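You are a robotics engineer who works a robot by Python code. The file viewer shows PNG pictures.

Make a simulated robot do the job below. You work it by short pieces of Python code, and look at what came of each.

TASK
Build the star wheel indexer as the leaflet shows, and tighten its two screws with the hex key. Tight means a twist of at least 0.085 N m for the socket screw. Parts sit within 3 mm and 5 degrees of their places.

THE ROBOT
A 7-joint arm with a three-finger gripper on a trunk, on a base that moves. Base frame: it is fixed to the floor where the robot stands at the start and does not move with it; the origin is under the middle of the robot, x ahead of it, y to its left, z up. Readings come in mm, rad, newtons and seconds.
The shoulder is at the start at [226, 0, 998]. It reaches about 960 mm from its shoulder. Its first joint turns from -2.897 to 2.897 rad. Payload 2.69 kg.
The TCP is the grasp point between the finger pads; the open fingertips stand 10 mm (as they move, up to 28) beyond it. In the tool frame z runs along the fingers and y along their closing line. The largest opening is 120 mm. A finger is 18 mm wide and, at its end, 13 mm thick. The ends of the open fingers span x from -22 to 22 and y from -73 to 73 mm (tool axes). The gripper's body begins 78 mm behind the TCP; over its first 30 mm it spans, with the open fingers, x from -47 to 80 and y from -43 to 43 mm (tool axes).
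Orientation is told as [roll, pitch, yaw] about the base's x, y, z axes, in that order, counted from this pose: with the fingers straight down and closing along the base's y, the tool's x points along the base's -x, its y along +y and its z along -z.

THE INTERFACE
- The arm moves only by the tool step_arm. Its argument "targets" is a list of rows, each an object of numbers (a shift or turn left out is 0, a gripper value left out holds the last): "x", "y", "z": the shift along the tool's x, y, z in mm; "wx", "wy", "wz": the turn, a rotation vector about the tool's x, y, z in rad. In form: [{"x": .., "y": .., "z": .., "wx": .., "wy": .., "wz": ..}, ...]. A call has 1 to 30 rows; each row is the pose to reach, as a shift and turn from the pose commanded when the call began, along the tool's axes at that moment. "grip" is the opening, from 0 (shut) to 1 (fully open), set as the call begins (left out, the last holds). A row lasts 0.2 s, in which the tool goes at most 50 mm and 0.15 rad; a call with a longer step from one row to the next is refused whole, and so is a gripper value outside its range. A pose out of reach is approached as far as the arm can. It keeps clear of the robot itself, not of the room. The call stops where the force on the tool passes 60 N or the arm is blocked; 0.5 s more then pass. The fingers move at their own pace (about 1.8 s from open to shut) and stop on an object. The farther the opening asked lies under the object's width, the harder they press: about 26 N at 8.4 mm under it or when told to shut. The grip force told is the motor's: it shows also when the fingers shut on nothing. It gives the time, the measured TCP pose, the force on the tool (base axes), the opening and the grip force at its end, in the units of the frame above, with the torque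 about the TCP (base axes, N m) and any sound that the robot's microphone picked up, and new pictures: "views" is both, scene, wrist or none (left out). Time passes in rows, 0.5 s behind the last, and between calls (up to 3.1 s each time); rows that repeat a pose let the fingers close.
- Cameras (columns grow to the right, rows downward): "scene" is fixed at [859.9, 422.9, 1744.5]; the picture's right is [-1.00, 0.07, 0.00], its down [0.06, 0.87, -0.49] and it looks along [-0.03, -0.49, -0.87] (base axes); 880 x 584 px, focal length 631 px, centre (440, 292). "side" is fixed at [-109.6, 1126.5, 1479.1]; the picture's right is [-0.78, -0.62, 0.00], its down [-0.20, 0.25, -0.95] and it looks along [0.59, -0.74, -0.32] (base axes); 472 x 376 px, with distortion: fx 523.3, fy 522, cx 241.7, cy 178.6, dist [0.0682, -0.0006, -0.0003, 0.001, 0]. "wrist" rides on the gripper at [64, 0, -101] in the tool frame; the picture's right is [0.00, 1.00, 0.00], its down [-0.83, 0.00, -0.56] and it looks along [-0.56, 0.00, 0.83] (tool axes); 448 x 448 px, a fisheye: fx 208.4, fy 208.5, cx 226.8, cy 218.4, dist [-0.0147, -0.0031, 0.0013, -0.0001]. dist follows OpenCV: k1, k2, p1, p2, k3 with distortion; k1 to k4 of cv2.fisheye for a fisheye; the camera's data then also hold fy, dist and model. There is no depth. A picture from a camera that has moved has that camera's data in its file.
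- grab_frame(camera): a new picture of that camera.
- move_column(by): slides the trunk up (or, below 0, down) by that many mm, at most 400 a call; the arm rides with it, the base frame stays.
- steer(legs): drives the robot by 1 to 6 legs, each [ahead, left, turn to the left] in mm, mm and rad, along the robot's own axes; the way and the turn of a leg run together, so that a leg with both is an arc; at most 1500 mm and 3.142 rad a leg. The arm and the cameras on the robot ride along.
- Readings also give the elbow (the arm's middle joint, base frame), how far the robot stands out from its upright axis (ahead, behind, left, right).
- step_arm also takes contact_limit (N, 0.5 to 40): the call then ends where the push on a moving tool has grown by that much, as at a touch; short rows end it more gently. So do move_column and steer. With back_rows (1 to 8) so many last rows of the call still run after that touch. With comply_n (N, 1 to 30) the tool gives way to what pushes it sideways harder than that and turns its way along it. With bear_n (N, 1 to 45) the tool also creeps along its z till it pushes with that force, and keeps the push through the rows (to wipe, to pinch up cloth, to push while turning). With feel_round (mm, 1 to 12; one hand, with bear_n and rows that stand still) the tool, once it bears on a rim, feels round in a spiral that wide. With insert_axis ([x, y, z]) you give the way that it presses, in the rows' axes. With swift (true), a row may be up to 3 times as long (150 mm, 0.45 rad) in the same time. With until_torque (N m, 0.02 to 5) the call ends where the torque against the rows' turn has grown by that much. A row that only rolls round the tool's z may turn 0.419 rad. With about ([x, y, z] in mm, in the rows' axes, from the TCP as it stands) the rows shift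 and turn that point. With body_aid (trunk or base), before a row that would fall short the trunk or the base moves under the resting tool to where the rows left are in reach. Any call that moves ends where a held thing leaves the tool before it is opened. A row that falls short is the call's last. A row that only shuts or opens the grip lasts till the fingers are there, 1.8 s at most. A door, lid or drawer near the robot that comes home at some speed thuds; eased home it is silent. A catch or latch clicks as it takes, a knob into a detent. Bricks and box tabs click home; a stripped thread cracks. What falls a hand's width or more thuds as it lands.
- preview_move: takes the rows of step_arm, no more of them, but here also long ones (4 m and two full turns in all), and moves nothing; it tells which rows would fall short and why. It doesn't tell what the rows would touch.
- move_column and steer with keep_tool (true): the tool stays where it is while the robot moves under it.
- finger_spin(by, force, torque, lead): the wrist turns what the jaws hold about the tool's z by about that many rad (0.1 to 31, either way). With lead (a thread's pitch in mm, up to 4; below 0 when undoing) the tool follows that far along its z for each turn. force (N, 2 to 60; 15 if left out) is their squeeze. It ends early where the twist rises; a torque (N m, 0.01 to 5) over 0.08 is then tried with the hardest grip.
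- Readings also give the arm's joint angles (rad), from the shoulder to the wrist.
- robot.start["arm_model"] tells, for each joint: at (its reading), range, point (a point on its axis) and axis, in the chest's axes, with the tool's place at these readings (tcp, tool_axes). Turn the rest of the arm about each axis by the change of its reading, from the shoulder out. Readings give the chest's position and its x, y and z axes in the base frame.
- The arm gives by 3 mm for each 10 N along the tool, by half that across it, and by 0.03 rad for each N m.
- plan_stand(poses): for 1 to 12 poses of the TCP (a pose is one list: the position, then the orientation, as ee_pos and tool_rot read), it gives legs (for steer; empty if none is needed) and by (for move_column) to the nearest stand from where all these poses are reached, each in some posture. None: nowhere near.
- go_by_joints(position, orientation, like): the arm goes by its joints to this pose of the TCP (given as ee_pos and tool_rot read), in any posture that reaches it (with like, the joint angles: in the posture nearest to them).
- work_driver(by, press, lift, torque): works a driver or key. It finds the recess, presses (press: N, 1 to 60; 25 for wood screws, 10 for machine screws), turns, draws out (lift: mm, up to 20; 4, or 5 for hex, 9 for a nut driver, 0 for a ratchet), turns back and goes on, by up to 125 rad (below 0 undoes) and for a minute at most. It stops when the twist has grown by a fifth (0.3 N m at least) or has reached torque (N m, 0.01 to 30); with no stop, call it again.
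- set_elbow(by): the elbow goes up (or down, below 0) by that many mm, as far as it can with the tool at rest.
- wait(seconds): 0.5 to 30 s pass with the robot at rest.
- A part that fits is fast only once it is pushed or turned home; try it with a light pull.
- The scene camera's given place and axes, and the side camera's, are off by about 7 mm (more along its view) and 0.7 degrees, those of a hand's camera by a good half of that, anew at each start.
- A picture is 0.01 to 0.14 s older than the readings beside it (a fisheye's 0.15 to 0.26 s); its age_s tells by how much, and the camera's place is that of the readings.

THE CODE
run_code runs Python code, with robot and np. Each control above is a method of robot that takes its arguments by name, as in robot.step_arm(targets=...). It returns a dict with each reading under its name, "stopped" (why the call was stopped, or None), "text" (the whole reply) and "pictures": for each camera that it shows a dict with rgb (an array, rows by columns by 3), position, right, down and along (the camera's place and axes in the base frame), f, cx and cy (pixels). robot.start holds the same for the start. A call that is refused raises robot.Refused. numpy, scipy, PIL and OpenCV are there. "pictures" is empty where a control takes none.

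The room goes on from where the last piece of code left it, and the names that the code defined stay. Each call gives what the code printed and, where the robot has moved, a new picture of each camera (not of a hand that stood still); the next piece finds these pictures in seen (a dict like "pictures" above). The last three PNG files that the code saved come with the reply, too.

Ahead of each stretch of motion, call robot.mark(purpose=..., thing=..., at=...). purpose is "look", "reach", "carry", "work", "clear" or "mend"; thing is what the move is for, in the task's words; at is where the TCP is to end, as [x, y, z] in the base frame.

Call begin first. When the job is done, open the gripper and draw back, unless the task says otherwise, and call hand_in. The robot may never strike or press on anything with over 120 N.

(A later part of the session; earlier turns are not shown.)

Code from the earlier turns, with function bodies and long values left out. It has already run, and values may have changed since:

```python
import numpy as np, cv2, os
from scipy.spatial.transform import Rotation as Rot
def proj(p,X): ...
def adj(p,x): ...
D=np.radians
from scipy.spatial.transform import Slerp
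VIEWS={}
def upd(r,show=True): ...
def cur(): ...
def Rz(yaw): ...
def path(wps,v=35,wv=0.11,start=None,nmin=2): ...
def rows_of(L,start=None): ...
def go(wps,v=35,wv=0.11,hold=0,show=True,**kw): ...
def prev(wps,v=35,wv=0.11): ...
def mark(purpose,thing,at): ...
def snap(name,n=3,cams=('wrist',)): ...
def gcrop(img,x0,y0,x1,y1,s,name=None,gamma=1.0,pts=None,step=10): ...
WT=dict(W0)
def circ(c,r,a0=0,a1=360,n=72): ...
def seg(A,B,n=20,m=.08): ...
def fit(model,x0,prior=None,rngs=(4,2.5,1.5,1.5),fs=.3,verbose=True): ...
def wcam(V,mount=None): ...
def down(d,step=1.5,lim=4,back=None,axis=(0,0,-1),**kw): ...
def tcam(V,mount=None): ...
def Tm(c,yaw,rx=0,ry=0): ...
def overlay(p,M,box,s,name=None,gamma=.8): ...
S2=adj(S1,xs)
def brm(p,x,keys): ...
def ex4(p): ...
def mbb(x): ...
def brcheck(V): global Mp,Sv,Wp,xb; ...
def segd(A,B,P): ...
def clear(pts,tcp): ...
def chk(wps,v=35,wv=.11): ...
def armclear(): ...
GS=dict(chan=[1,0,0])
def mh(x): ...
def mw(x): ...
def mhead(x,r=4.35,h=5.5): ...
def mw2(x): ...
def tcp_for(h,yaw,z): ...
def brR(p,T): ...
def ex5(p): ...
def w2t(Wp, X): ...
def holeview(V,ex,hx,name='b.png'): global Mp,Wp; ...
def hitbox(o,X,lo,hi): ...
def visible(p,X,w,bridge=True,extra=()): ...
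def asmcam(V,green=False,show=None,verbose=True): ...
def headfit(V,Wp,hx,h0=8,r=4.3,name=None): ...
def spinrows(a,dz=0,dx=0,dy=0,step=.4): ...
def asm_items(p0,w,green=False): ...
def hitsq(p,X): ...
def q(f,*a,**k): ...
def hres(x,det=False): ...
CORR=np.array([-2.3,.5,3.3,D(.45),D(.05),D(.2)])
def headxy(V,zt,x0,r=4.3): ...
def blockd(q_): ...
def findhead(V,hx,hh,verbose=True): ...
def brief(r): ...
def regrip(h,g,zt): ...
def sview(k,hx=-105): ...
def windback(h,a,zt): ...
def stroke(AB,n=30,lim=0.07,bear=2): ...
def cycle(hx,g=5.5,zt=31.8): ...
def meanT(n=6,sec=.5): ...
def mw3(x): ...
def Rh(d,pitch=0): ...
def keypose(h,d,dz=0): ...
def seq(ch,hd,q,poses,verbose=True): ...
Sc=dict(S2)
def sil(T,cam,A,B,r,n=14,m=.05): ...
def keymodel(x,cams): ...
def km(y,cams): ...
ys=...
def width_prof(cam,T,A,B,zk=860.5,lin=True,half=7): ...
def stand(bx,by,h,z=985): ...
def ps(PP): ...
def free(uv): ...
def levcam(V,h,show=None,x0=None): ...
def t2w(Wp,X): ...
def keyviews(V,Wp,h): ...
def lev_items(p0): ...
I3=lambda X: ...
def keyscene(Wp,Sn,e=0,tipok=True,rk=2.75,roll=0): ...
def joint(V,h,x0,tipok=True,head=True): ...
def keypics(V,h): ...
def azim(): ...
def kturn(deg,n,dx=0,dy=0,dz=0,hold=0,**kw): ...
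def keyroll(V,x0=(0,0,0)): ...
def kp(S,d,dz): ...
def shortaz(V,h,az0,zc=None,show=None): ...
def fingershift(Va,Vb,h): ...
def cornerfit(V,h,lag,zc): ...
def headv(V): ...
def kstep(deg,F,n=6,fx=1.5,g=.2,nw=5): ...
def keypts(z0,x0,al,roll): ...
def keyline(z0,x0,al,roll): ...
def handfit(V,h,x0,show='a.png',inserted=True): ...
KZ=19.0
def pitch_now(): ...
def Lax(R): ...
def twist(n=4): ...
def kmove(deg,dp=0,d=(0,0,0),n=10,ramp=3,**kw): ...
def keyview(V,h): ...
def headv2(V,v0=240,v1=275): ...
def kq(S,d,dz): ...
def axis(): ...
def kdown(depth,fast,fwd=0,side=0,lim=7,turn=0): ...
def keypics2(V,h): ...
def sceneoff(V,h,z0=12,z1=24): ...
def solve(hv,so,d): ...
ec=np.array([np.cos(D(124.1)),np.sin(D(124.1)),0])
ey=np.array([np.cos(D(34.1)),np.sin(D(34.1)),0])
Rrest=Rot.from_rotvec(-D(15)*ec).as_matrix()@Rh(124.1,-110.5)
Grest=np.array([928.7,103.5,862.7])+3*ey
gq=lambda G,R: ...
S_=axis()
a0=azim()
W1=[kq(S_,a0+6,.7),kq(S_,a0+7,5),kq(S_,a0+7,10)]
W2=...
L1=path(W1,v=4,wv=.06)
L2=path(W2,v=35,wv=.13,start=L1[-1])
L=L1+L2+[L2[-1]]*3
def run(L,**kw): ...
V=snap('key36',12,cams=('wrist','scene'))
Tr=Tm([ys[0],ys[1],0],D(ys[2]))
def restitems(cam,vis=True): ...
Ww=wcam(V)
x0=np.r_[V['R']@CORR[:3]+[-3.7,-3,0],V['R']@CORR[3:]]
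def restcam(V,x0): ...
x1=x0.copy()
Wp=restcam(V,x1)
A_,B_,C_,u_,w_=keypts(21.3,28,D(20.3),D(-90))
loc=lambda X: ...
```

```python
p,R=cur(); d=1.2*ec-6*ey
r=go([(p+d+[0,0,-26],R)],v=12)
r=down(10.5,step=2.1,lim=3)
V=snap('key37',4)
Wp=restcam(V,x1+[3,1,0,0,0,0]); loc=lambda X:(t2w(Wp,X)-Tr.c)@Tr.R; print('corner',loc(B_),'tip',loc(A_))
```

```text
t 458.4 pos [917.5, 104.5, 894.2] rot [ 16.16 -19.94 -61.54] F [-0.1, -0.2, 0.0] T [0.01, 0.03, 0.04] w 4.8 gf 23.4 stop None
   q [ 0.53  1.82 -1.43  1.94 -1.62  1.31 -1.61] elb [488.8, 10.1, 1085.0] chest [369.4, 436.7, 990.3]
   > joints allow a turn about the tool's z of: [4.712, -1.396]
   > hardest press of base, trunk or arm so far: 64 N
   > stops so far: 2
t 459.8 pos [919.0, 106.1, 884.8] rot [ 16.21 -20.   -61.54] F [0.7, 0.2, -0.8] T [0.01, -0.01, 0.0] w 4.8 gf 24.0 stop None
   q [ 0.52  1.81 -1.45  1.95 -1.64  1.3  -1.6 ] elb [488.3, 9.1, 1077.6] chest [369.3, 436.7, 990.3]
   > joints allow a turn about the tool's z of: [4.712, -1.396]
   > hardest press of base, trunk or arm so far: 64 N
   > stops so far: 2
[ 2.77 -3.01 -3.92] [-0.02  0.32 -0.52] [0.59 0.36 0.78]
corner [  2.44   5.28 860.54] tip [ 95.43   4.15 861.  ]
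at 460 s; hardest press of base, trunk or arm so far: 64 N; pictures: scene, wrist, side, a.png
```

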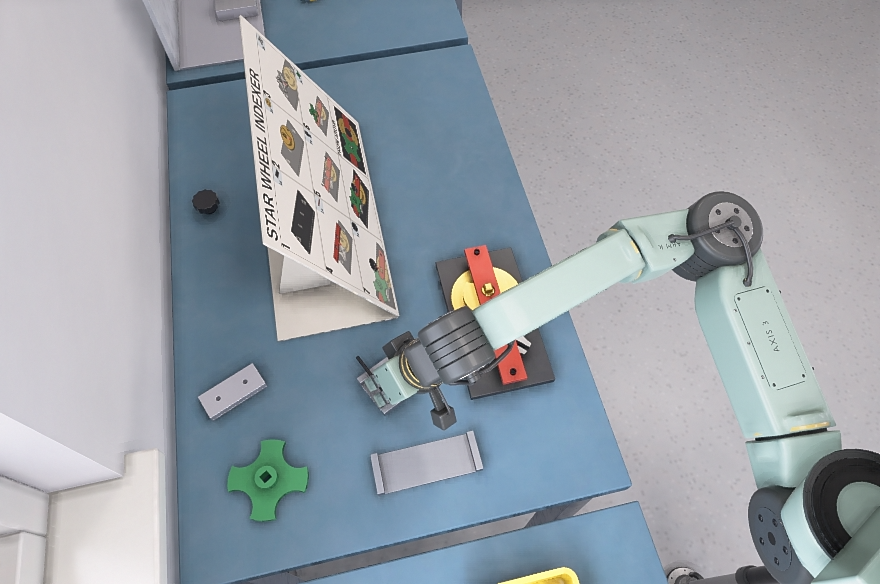

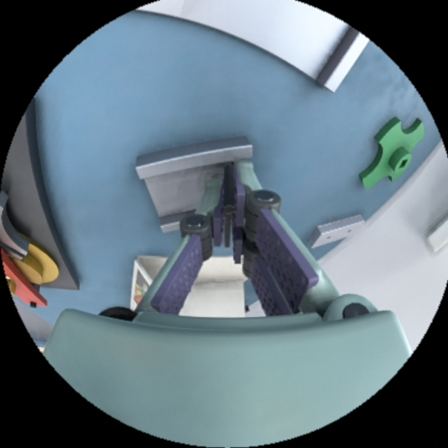

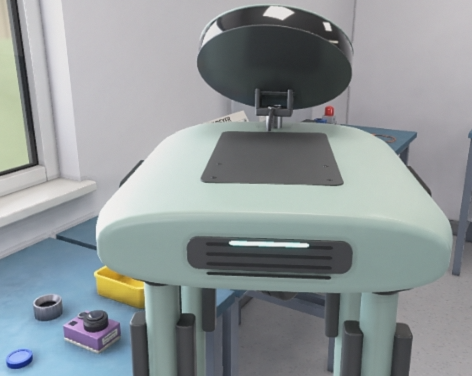

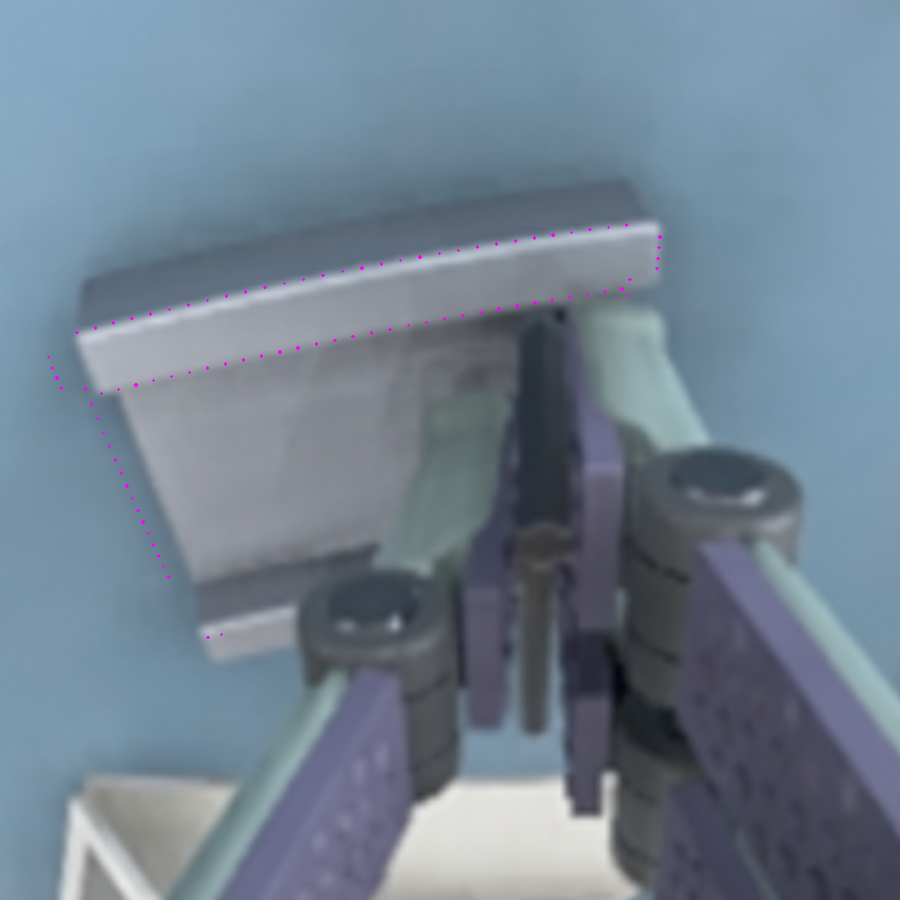

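```python
Wp=restcam(V,np.r_[-1.5,-2.5,0,D(.13),D(.4),D(-.29)]); loc=lambda X:(t2w(Wp,X)-Tr.c)@Tr.R; c_=loc(B_); print('corner',c_,'tip',loc(A_))
if -3.5<c_[0]<1 and c_[2]<868:
    mark('clear','hex key',cur()[0])
    r=upd(robot.step_arm(targets=[dict()]*5,grip=19/120))
    V=snap('key38',4,cams=('wrist','scene')); gcrop(V['wrist']['rgb'],120,100,300,280,5,'a.png',.8)
```

```text
[-0.41 -5.7  -3.79] [ 0.21  0.35 -0.4 ] [0.4  0.37 0.45]
corner [  2.49   1.44 860.45] tip [ 95.49   0.5  860.56]
at 460 s; hardest press of base, trunk or arm so far: 64 N; pictures: a.png
```

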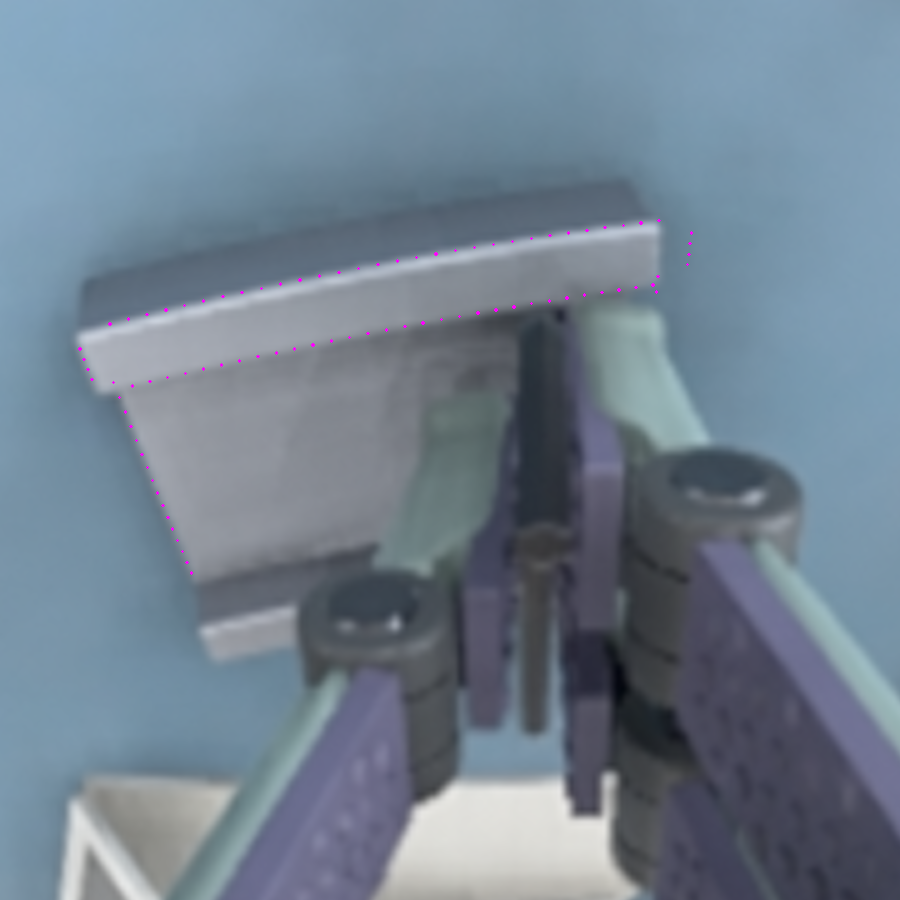

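```python
upd(robot.wait(seconds=.5),False)
V=snap('key37',6)
best=None
for dz in(0,2,4):
    Wp=restcam(V,np.r_[-1.5+.6*dz*(-.56),-2.5+.6*dz*.83,dz,D(.13),D(.4),D(-.29)]); loc=lambda X:(t2w(Wp,X)-Tr.c)@Tr.R; n=sum(len(e[0]) for e in fit.E); print(n,'corner',loc(B_),'tip',loc(A_))
    if best is None or n>best[0]: best=(n,dz)
dz=best[1]; Wp=restcam(V,np.r_[-1.5+.6*dz*(-.56),-2.5+.6*dz*.83,dz,D(.13),D(.4),D(-.29)])
```

```text
[-0.99 -2.2  -0.17] [ 0.43  0.43 -0.55] [0.44 0.34 0.36]
80 corner [ -1.16   2.8  863.9 ] tip [ 91.84   1.62 863.64]
[-0.98 -2.2  -0.14] [ 0.44  0.44 -0.55] [0.44 0.34 0.36]
80 corner [ -1.17   2.8  863.91] tip [ 91.83   1.62 863.63]
[-0.98 -2.21 -0.11] [ 0.45  0.45 -0.55] [0.44 0.34 0.36]
80 corner [ -1.18   2.8  863.93] tip [ 91.81   1.63 863.63]
[-0.99 -2.2  -0.17] [ 0.43  0.43 -0.55] [0.44 0.34 0.36]
at 460 s; hardest press of base, trunk or arm so far: 64 N; pictures: scene, wrist, side, a.png
```

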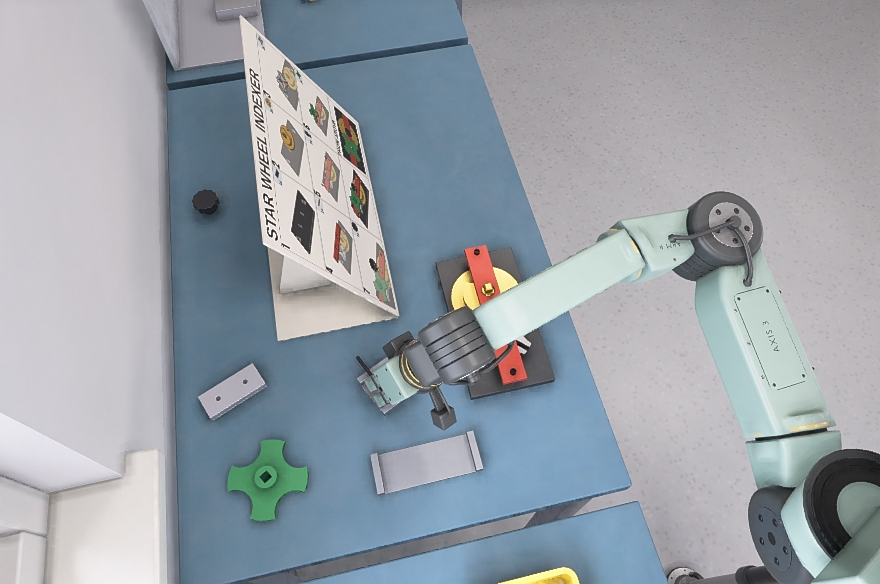

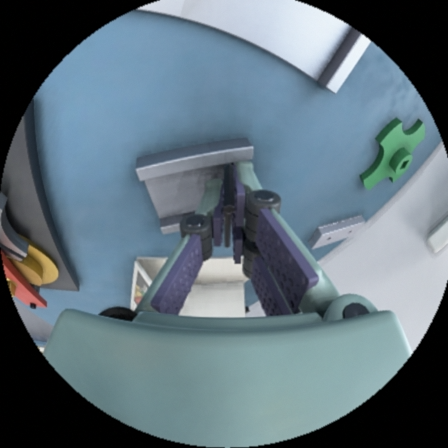

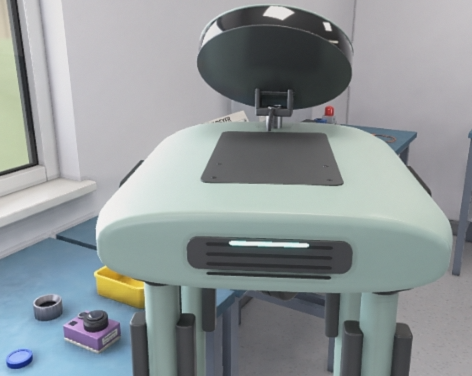

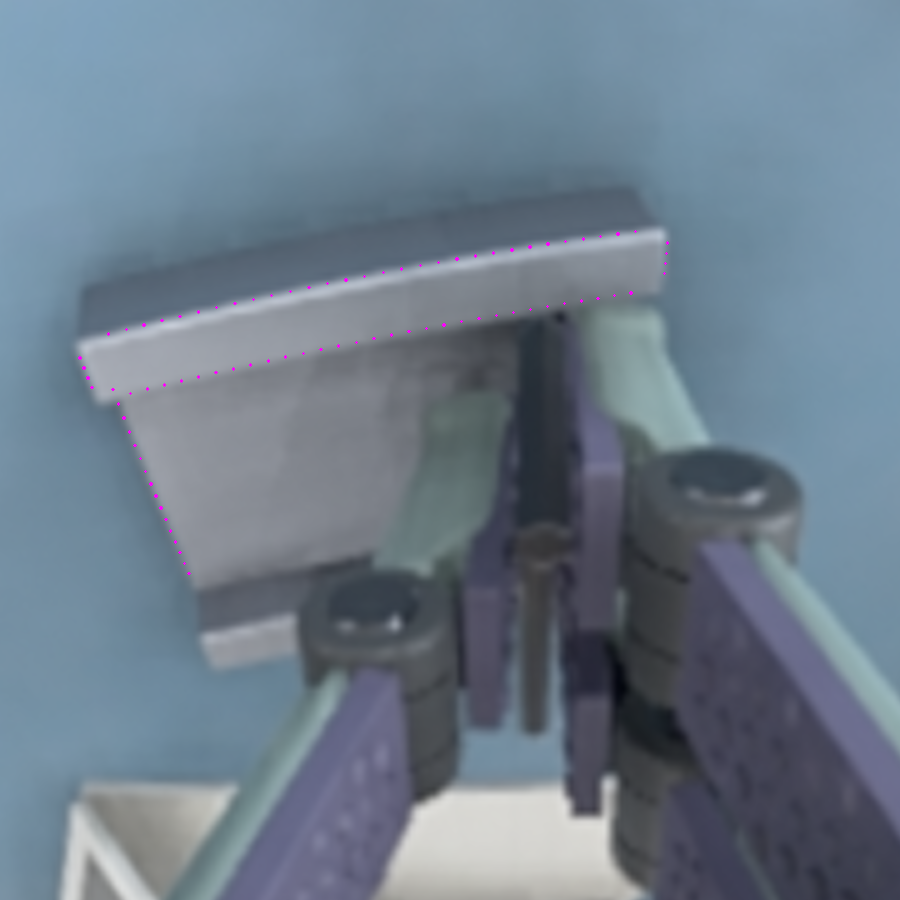

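```python
mark('clear','hex key',cur()[0])
r=upd(robot.step_arm(targets=[dict()]*6,grip=18/120))
V=snap('key38',4,cams=('wrist','scene')); gcrop(V['wrist']['rgb'],120,100,300,280,5,'a.png',.8)
```

```text
t 462.1 pos [918.9, 106.1, 885.0] rot [ 16.21 -20.   -61.54] F [-1.1, 0.1, 0.2] T [0.02, 0.03, -0.01] w 17.9 gf 0.1 stop None
   q [ 0.52  1.81 -1.45  1.95 -1.64  1.3  -1.6 ] elb [490.9, 10.0, 1080.3] chest [369.3, 436.8, 990.3]
   > mean force: [0.11, -0.01, 0.5]
   > joints allow a turn about the tool's z of: [4.712, -1.396]
   > hardest press of base, trunk or arm so far: 64 N
   > stops so far: 2
at 462 s; hardest press of base, trunk or arm so far: 64 N; pictures: scene, wrist, side, a.png
```

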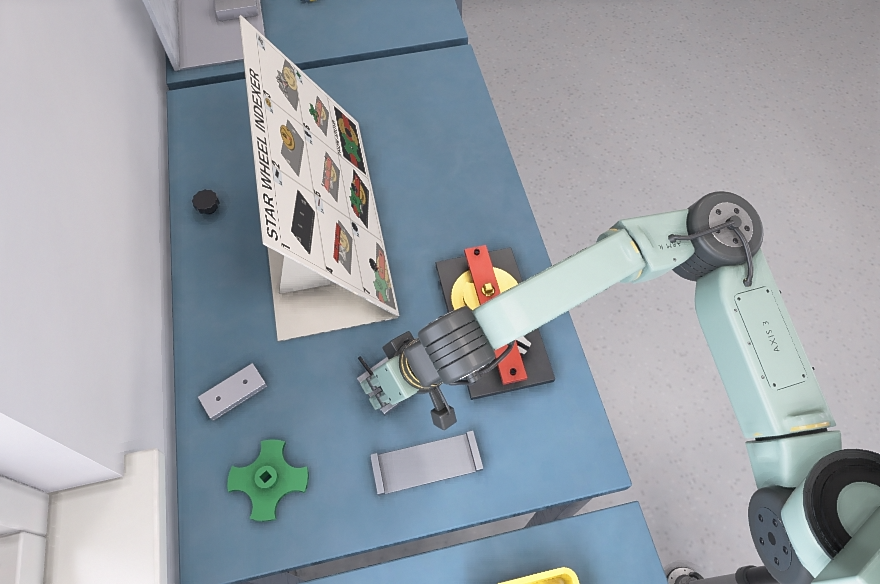

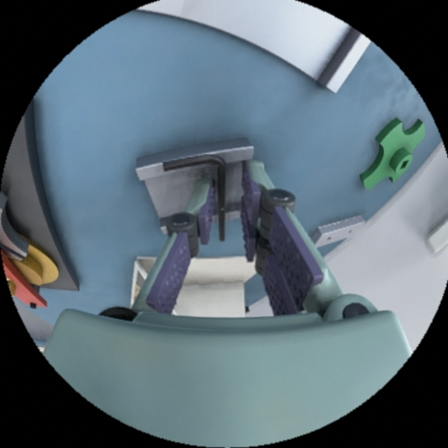

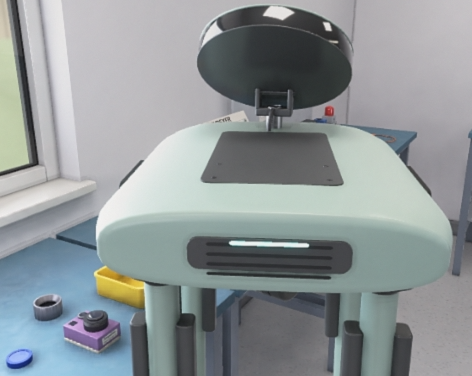

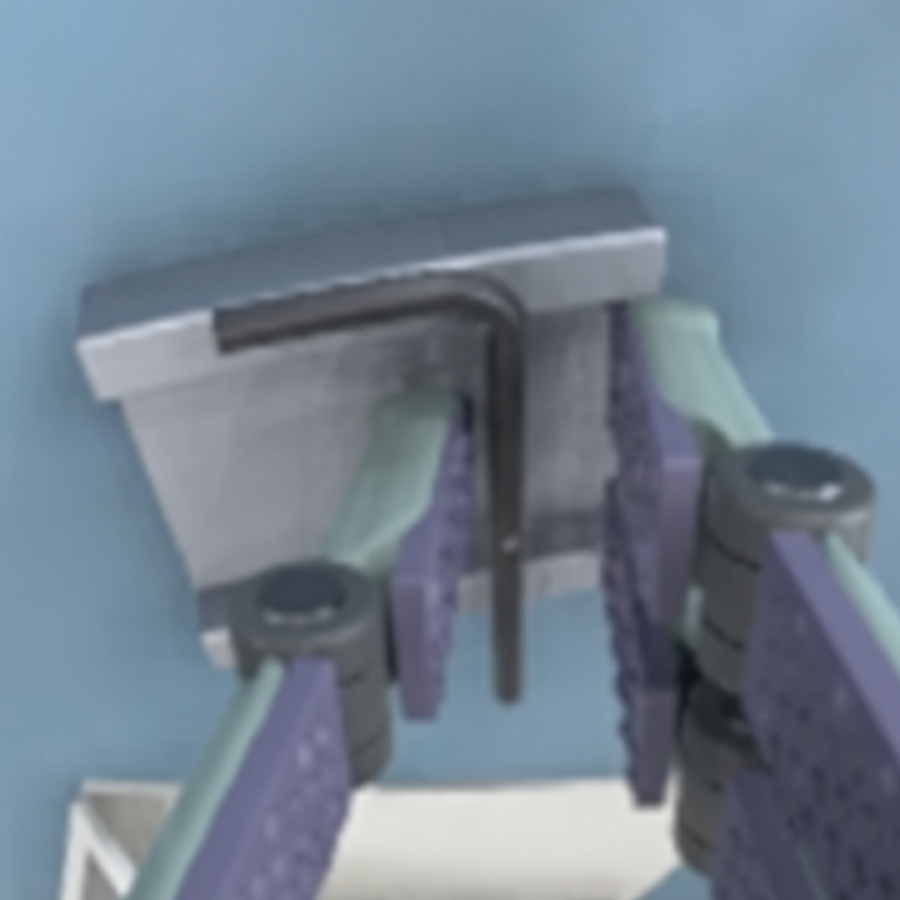

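```python
p,R=cur(); GW=np.array([1084.7+2,219.4+3,868.])
W=[(p-22*R[:,2],R),((975,150,945),Slerp([0,1],Rot.from_matrix([R,Rz(-49)]))(.55).as_matrix()),((GW[0]-6,GW[1]-4,950),Rz(-49)),((GW[0],GW[1],932),Rz(-49))]
chk(W); prev(W)
mark('reach','green wheel',[GW[0],GW[1],888])
L=path(W,v=30,wv=.1); 
r=upd(robot.step_arm(targets=rows_of(L[:3]))) if False else None
r=run(L+[L[-1]]*3,grip=48/120)
V=snap('g1',12,cams=('wrist','scene')); Wg=wcam(V)
gcrop(V['wrist']['rgb'],130,70,330,270,5,'a.png',.8)
u,v=proj(S2,[1084.7,219.4,860])[0]; gcrop(Sc['rgb'],u-50,v-50,u+50,v+50,9,'b.png',.8)
```

```text
[913. 113. 913.] 0.0 [ 0.51  1.85 -1.39  1.92 -1.56  1.37 -1.64] [ 491.   14. 1094.] [472. 249. 130.]
[964. 144. 943.] 0.0 [ 0.25  1.89 -1.41  1.59 -1.41  1.55 -1.79] [ 576.   47. 1108.] [408. 216. 156.]
[1020.  179.  948.] 0.0 [-0.02  1.89 -1.47  1.27 -1.37  1.66 -1.89] [ 651.   96. 1105.] [354. 206. 187.]
[1073.  213.  950.] 0.0 [-0.31  1.87 -1.53  0.86 -1.38  1.78 -2.06] [ 719.  171. 1098.] [329. 218. 215.]
[1087.  222.  932.] 0.0 [-0.39  1.84 -1.55  0.74 -1.4   1.78 -2.11] [ 735.  194. 1087.] [327. 222. 226.]
10 every row is in reach
t 465.0 pos [1084.8, 222.7, 930.3] rot [ -0.06   0.06 -49.22] F [-0.1, 0.4, 0.0] T [-0.01, -0.03, -0.02] w 47.8 gf 0.0 stop None
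   q [-0.38  1.85 -1.59  0.76 -1.36  1.76 -2.1 ] elb [732.2, 190.1, 1090.9] chest [369.3, 436.8, 990.3]
   > mean force: [0.18, -0.06, 0.45]
   > joints allow a turn about the tool's z of: [5.061, -0.873]
   > hardest press of base, trunk or arm so far: 64 N
   > stops so far: 2
at 465 s; hardest press of base, trunk or arm so far: 64 N; pictures: scene, wrist, side, a.png, b.png
```

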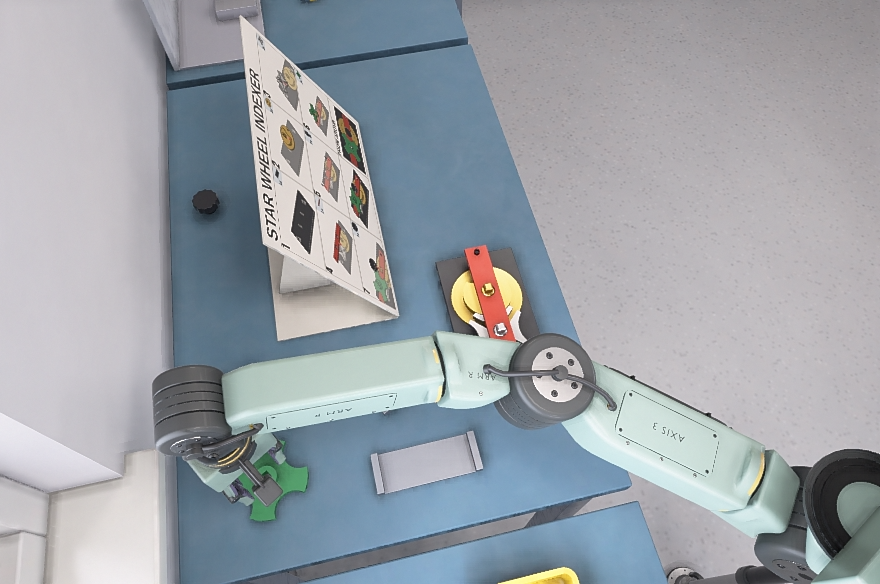

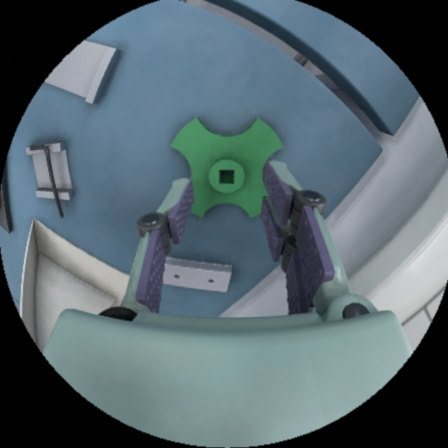

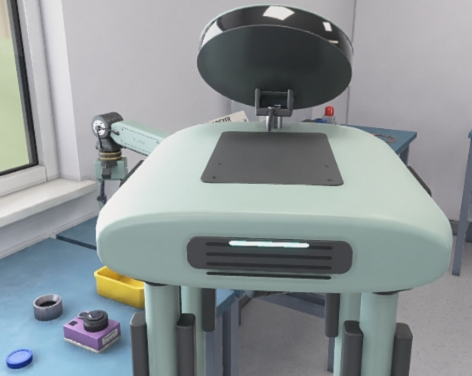

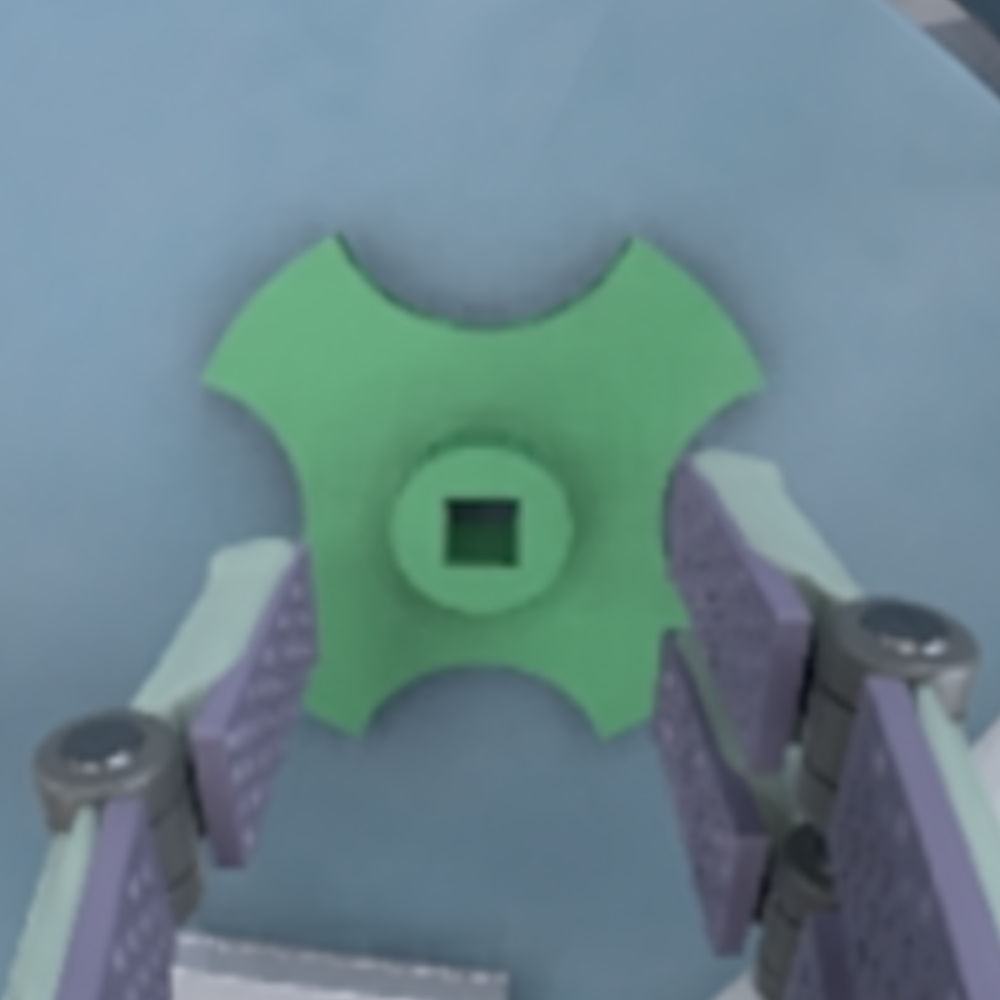

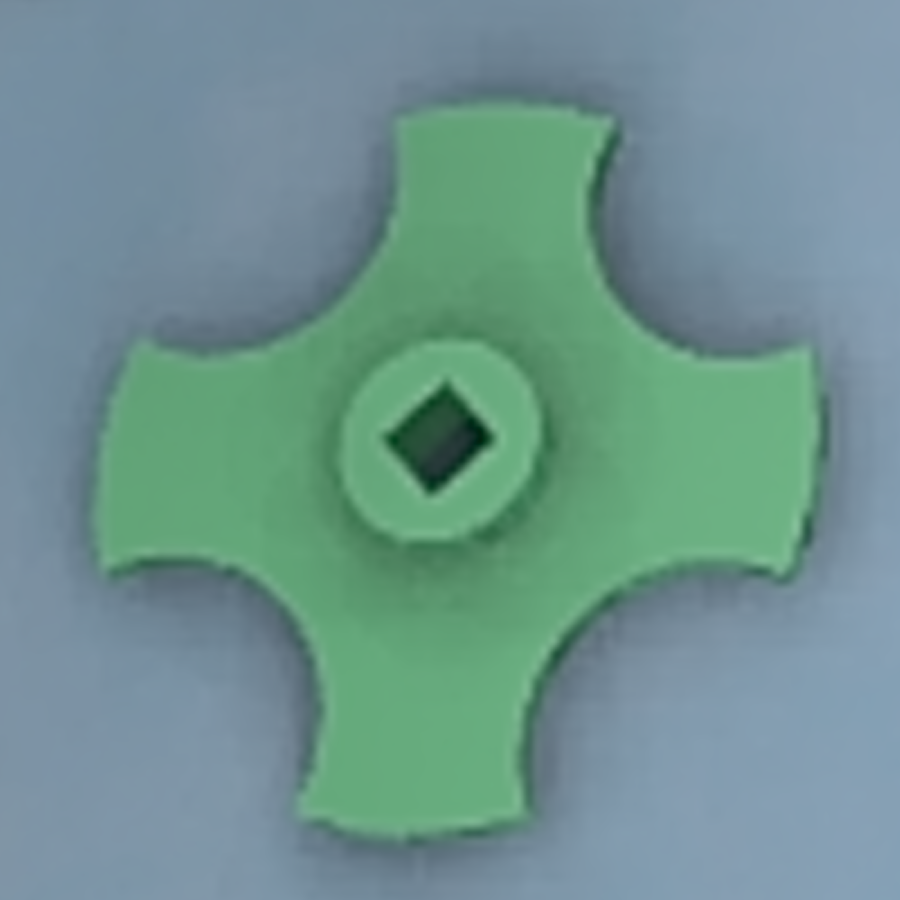

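```python
GG={'chan':[-.3,1,-.7]}; GC={'chan':[0,1,0],'minmag':4}
def green_edges(T,par,cam,w=None,inhand=False):
    zt,zh,rh,s,Ro,dc,rc=par; it=[]; c=T.R.T@(cam['position']-T.c)
    ha=np.degrees(np.arccos((Ro**2+dc**2-rc**2)/(2*Ro*dc))); hb=np.degrees(np.arccos((rc**2+dc**2-Ro**2)/(2*rc*dc)))
    for k in range(4):
        a=90*k; it.append((circ([0,0,zt],Ro,a+ha+2,a+90-ha-2,14),GG,(0,0),1))
        cc=dc*np.array([np.cos(D(a)),np.sin(D(a))]); it.append((circ([cc[0],cc[1],zt],rc,a+180-hb+4,a+180+hb-4,22),GG,cc,-1))
    out=[]
    for XX,o,cc,sg in it:
        n=(XX[0][:,:2]-cc)*sg; n/=np.linalg.norm(n,axis=1)[:,None]; v=c-XX[0]; v/=np.linalg.norm(v,axis=1)[:,None]
        out.append((T(XX),o,(n*v[:,:2]).sum(1)<0.02))
    XX=circ([0,0,zh],rh,n=40); out.append((T(XX),GC,np.ones(40,bool)))
    for k in range(4):
        Q=Rot.from_euler('z',k*np.pi/2).as_matrix(); out.append((T(seg(Q@[s,-s,zh],Q@[s,s,zh],8,.18)),GC,np.ones(8,bool)))
    return out
def visfix(items,cam,w,hand=True):
    ms=[]
    for XX,o,ok in items:
        ok=ok.copy()
        if hand: ok&=visible(cam,XX[0],w,bridge=False)
        ms.append(ok)
    return ms
def pack(cam,items,ms): return [(cam,(XX[0][k],XX[1][k]),o) for (XX,o,_),k in zip(items,ms) if k.sum()>1]
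V=VIEWS['g1']; Ww=wcam(V); xc=np.r_[V['R']@CORR[:3],V['R']@CORR[3:]]
x0=np.r_[1084.7,219.4,41,6,18,15.5,6.2,56,62,31,xc]
def gm(x,ms=None):
    T=Tm([x[0],x[1],848],D(x[2])); W_=adj(Ww,x[10:16]); a=green_edges(T,x[3:10],Sc); b=green_edges(T,x[3:10],W_)
    if ms is None: return visfix(a,Sc,0,False),visfix(b,W_,V['width'])
    return pack(Sc,a,ms[0])+pack(W_,b,ms[1])
x=x0.copy()
for rngs in((5,3),(2,1.5,1.2)):
    ms=gm(x); x=fit(lambda x:gm(x,ms),x,prior=lambda x:(x-x0)/[5,5,5,1,4,2,1,4,8,8,5,5,2,.004,.004,.004],rngs=rngs)
print(x.round(2)); print(fit.sd.round(2)); M=gm(x,ms); GP=x[3:10].copy(); xg=x.copy()
overlay(V['wrist'],M,(160,105,295,230),7,'a.png'); overlay(Sc,M,(u-50,v-50,u+50,v+50),9,'b.png')
Wp=adj(Ww,x[10:16]); print('hub top in hand',w2t(Wp,[x[0],x[1],848+x[4]]),'disc top',w2t(Wp,[x[0],x[1],848+x[3]]))
```

```text
n 289 rms px 0.09350004769922317
n 291 rms px 0.08257698786812717
[1085.06  219.     40.4     5.81   17.83   15.07    6.17   55.15   58.25
   25.96    0.82   -1.88   -2.34   -0.      0.01   -0.  ]
[0.24 0.22 0.1  0.91 0.91 0.05 0.04 0.12 0.21 0.17 0.53 0.51 0.85 0.
 0.   0.  ]
hub top in hand [-1.39 -0.27 62.  ] disc top [-1.42 -0.19 74.03]
at 465 s; hardest press of base, trunk or arm so far: 64 N; pictures: a.png, b.png
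```

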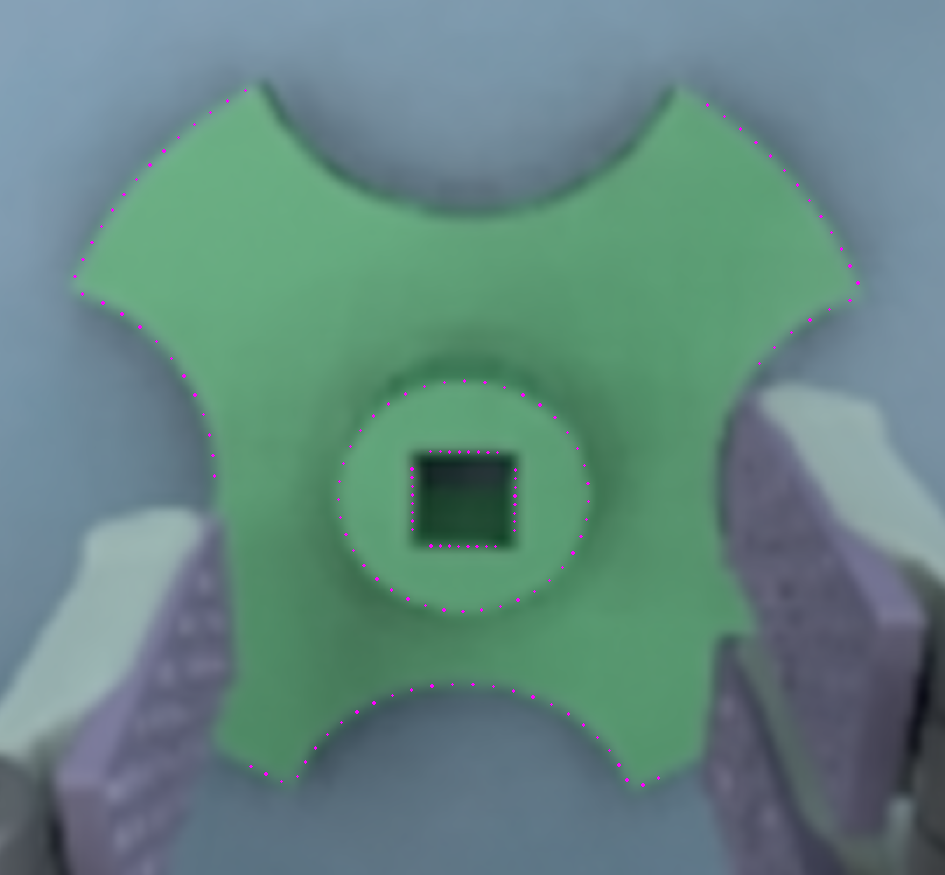

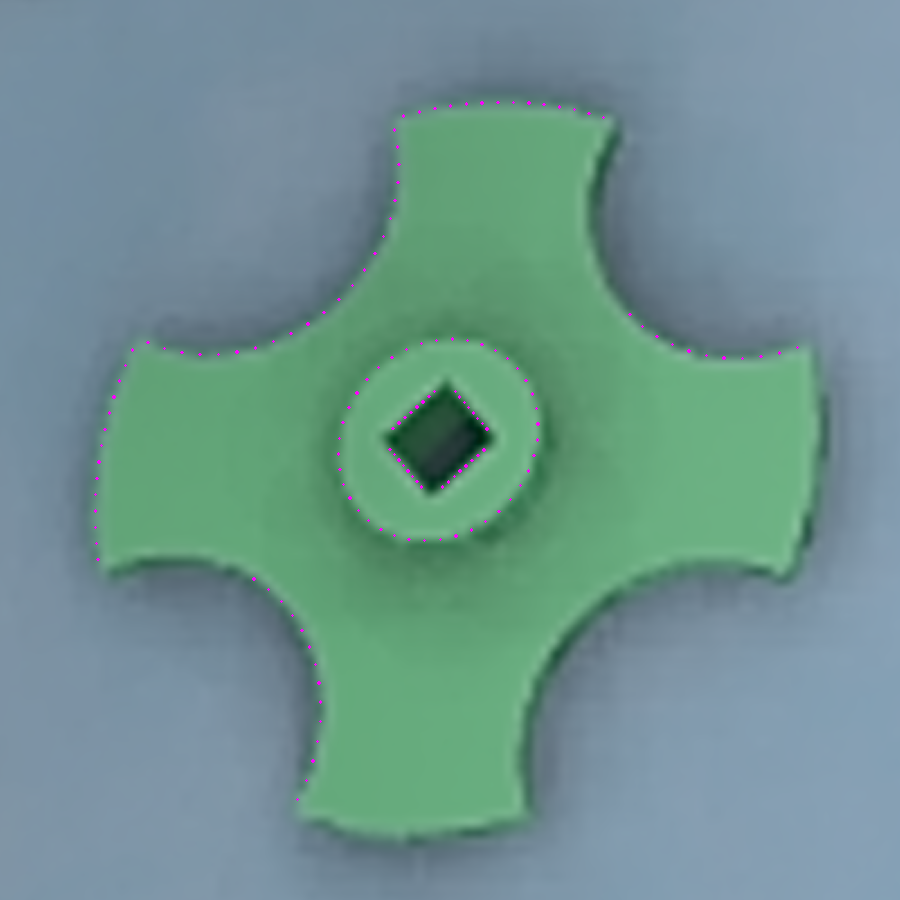

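```python
p,R=cur()
r=go([(p+R@np.array([-3.6,-1.1,0])+[0,0,-33],Rz(-49.4))],v=16,grip=42/120)
r=down(9.7,step=2.5,lim=4)
if not r['stopped']:
    r=upd(robot.step_arm(targets=[dict()]*5,grip=0))
V=snap('g2',10)
def greenhand(V,x0,name='a.png'):
    p=tcam(V); F=np.diag([1.,-1,-1])
    def TT(x):
        T=Tm(x[:3],0); T.R=Rot.from_rotvec([x[4],x[5],0]).as_matrix()@Rot.from_euler('z',x[3]).as_matrix()@F; R_=T.R; c=np.array(x[:3])
        f=lambda XX:tuple(np.atleast_2d(X)@R_.T+c for X in XX) if isinstance(XX,tuple) else np.asarray(XX,float)@R_.T+c
        f.R=R_; f.c=c; return f
    x=np.array(x0,float)
    for rngs in((4,2.5),(1.5,1.2)):
        it=green_edges(TT(x),GP,p); ms=[ok&~fingerhit(XX[0],V['width']) for XX,o,ok in it]
        x=fit(lambda x:pack(p,green_edges(TT(x),GP,p),ms),x,prior=lambda x:np.r_[x[4:]/.02],rngs=rngs,verbose=len(rngs)>1 and rngs[0]<2)
    overlay(V['wrist'],pack(p,green_edges(TT(x),GP,p),ms),(135,100,320,270),5,name)
    print('bottom centre',x[:3].round(2),'yaw,tilts',np.degrees(x[3:]).round(2),'sd',fit.sd[:3].round(2),np.degrees(fit.sd[3:]).round(2)); return x,TT(x)
def fingerhit(Xt,w):
    o=WT['position']; h=w/2; hit=np.zeros(len(Xt),bool)
    for s,xw in((-1,10.5),(1,23.5)):
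        for (y0,y1,z0,z1,e) in((h-2,h+16,-20,31,0),(h-2,h+25,-38,-12,3),(min(h,14)-2,max(h,16)+18,-85,-30,0)):
            ys=sorted([.8+s*y0,.8+s*y1]); hit|=hitbox(o,Xt,[1.3-xw-e,ys[0],z0],[1.3+xw+e,ys[1],z1])
    return hit
xh,Th=greenhand(V,[2.2,.85,37.3,0,0,0])
```

```text
t 466.3 pos [1086.6, 217.9, 899.8] rot [ -0.06   0.06 -49.16] F [0.0, -1.0, -0.1] T [0.01, -0.03, 0.02] w 41.9 gf 0.1 stop None
   q [-0.36  1.81 -1.6   0.8  -1.38  1.72 -2.08] elb [733.7, 181.6, 1073.9] chest [369.4, 436.8, 990.3]
   > joints allow a turn about the tool's z of: [5.061, -0.873]
   > hardest press of base, trunk or arm so far: 64 N
   > stops so far: 2
t 467.6 pos [1086.7, 217.2, 889.4] rot [ -0.06   0.06 -49.22] F [0.0, -0.9, -1.1] T [-0.01, -0.03, -0.01] w 41.9 gf 0.1 stop None
   q [-0.35  1.8  -1.6   0.82 -1.38  1.71 -2.07] elb [731.6, 180.1, 1070.1] chest [369.3, 436.8, 990.3]
   > joints allow a turn about the tool's z of: [5.061, -0.873]
   > hardest press of base, trunk or arm so far: 64 N
   > stops so far: 2
t 469.4 pos [1086.5, 218.7, 889.2] rot [ -0.06   0.06 -49.22] F [0.5, 0.0, 0.9] T [0.01, 0.0, -0.01] w 29.0 gf 25.4 stop None
   q [-0.35  1.8  -1.6   0.82 -1.38  1.71 -2.07] elb [733.8, 181.2, 1074.0] chest [369.3, 436.8, 990.3]
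   > mean force: [-0.13, -0.13, 0.01]
   > joints allow a turn about the tool's z of: [5.061, -0.873]
   > hardest press of base, trunk or arm so far: 64 N
   > stops so far: 2
n 111 rms px 0.10843797950120192
bottom centre [ 2.68  1.42 39.13] yaw,tilts [-0.13 -0.58 -0.28] sd [0.05 0.05 0.1 ] [0.12 0.21 0.15]
at 469 s; hardest press of base, trunk or arm so far: 64 N; pictures: scene, wrist, side, a.png
```

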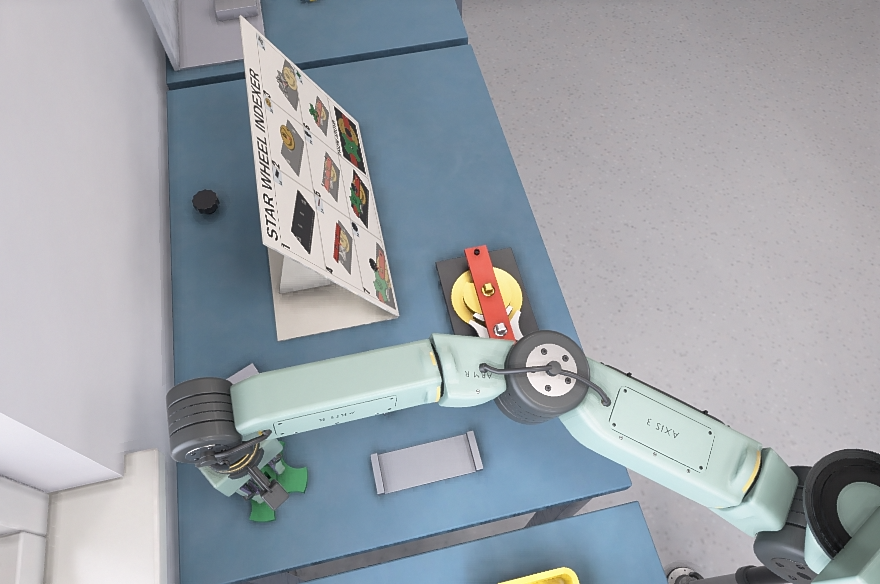

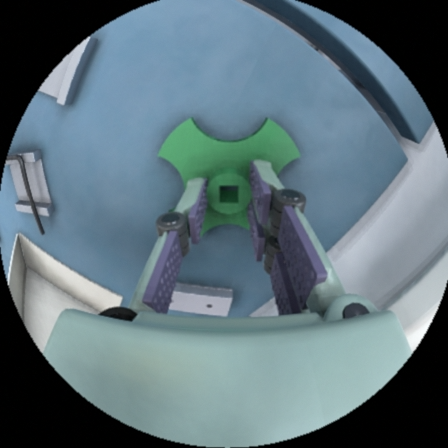

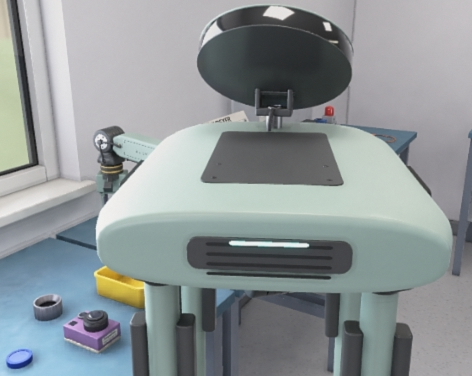

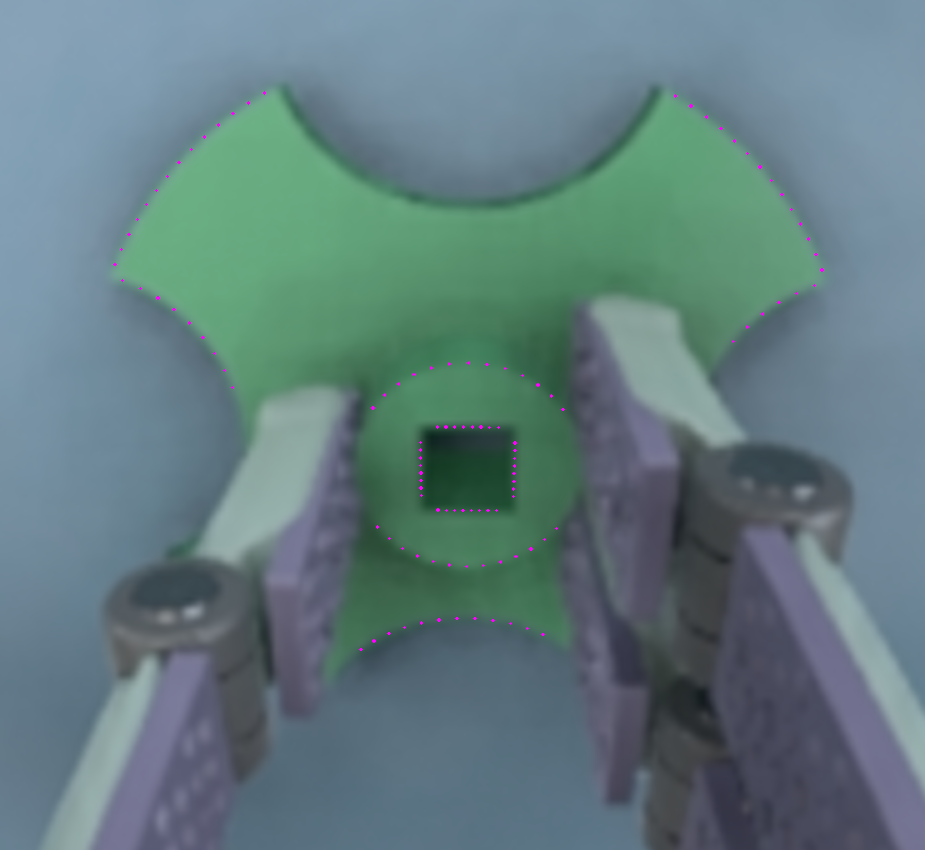

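```python
p,R=cur(); SQ=np.array([741.2,30.8]); tg=np.r_[SQ+[3.7,.5],949.]
W=[(p+[0,0,25],R),((1040,200,950),Rz(-62)),((900,135,968),Rz(-112)),((775,48,966),Rz(-163)),(tg,Rz(-171))]
chk(W); prev(W)
mark('carry','green wheel',tg-[0,0,21])
L=path(W,v=30,wv=.13); print(len(L))
r=run(L+[L[-1]]*3)
V=snap('g3',12,cams=('wrist','scene'))
xh,Th=greenhand(V,xh,'b.png')
Wp=asmcam(V,green=True,show='a.png')
```

```text
[1084.  218.  923.] 0.0 [-0.36  1.84 -1.59  0.78 -1.36  1.75 -2.05] [ 731.  185. 1087.] [325. 215. 221.]
[1035.  198.  951.] 0.0 [-0.17  1.9  -1.54  1.04 -1.3   1.76 -1.76] [ 688.  135. 1109.] [340. 207. 198.]
[999. 183. 959.] 0.0 [-0.04  1.93 -1.51  1.21 -1.25  1.75 -1.51] [ 654.  105. 1119.] [361. 205. 186.]
[966. 168. 964.] 0.0 [ 0.08  1.96 -1.49  1.34 -1.21  1.73 -1.29] [ 621.   83. 1129.] [387. 205. 176.]
[934. 153. 967.] 0.0 [ 0.19  1.99 -1.47  1.45 -1.17  1.71 -1.08] [ 588.   67. 1139.] [416. 209. 166.]
[903. 137. 968.] 0.0 [ 0.3   2.01 -1.46  1.54 -1.13  1.69 -0.89] [ 555.   55. 1147.] [447. 216. 158.]
[874. 119. 968.] 0.0 [ 0.4   2.04 -1.45  1.61 -1.1   1.66 -0.71] [ 523.   47. 1155.] [477. 226. 152.]
[847.  99. 968.] 0.0 [ 0.5   2.06 -1.45  1.67 -1.07  1.64 -0.55] [ 492.   43. 1163.] [507. 237. 151.]
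[820.  79. 967.] 0.0 [ 0.6   2.08 -1.44  1.71 -1.05  1.61 -0.4 ] [ 462.   42. 1170.] [535. 252. 154.]
[789.  57. 966.] 0.0 [ 0.7   2.1  -1.44  1.75 -1.03  1.59 -0.26] [ 429.   44. 1177.] [561. 272. 166.]
[754.  36. 955.] 0.0 [ 0.82  2.11 -1.44  1.81 -1.02  1.55 -0.14] [ 393.   47. 1178.] [581. 293. 182.]
23 every row is in reach
20
t 474.2 pos [745.3, 30.5, 948.3] rot [  -0.11    0.17 -170.86] F [0.1, 0.0, -0.5] T [0.0, 0.01, 0.03] w 29.0 gf 25.6 stop None
   q [ 0.82  1.95 -1.35  1.84 -1.14  1.67 -0.05] elb [386.9, 23.4, 1131.4] chest [370.2, 437.8, 992.1]
   > mean force: [-0.04, -0.13, -0.72]
   > joints allow a turn about the tool's z of: [3.142, -2.967]
   > hardest press of base, trunk or arm so far: 64 N
   > stops so far: 2
n 94 rms px 0.1367198487597854
bottom centre [ 2.76  1.4  39.16] yaw,tilts [ 0.06 -0.35  0.04] sd [0.08 0.08 0.15] [0.18 0.32 0.16]
n 122 rms px 0.21826798922308835
corr(hand axes) [-2.19  1.36  4.39] [0.86 0.   0.36] sd [0.41 0.37 0.15]
at 474 s; hardest press of base, trunk or arm so far: 64 N; pictures: scene, wrist, side, b.png, a.png
```

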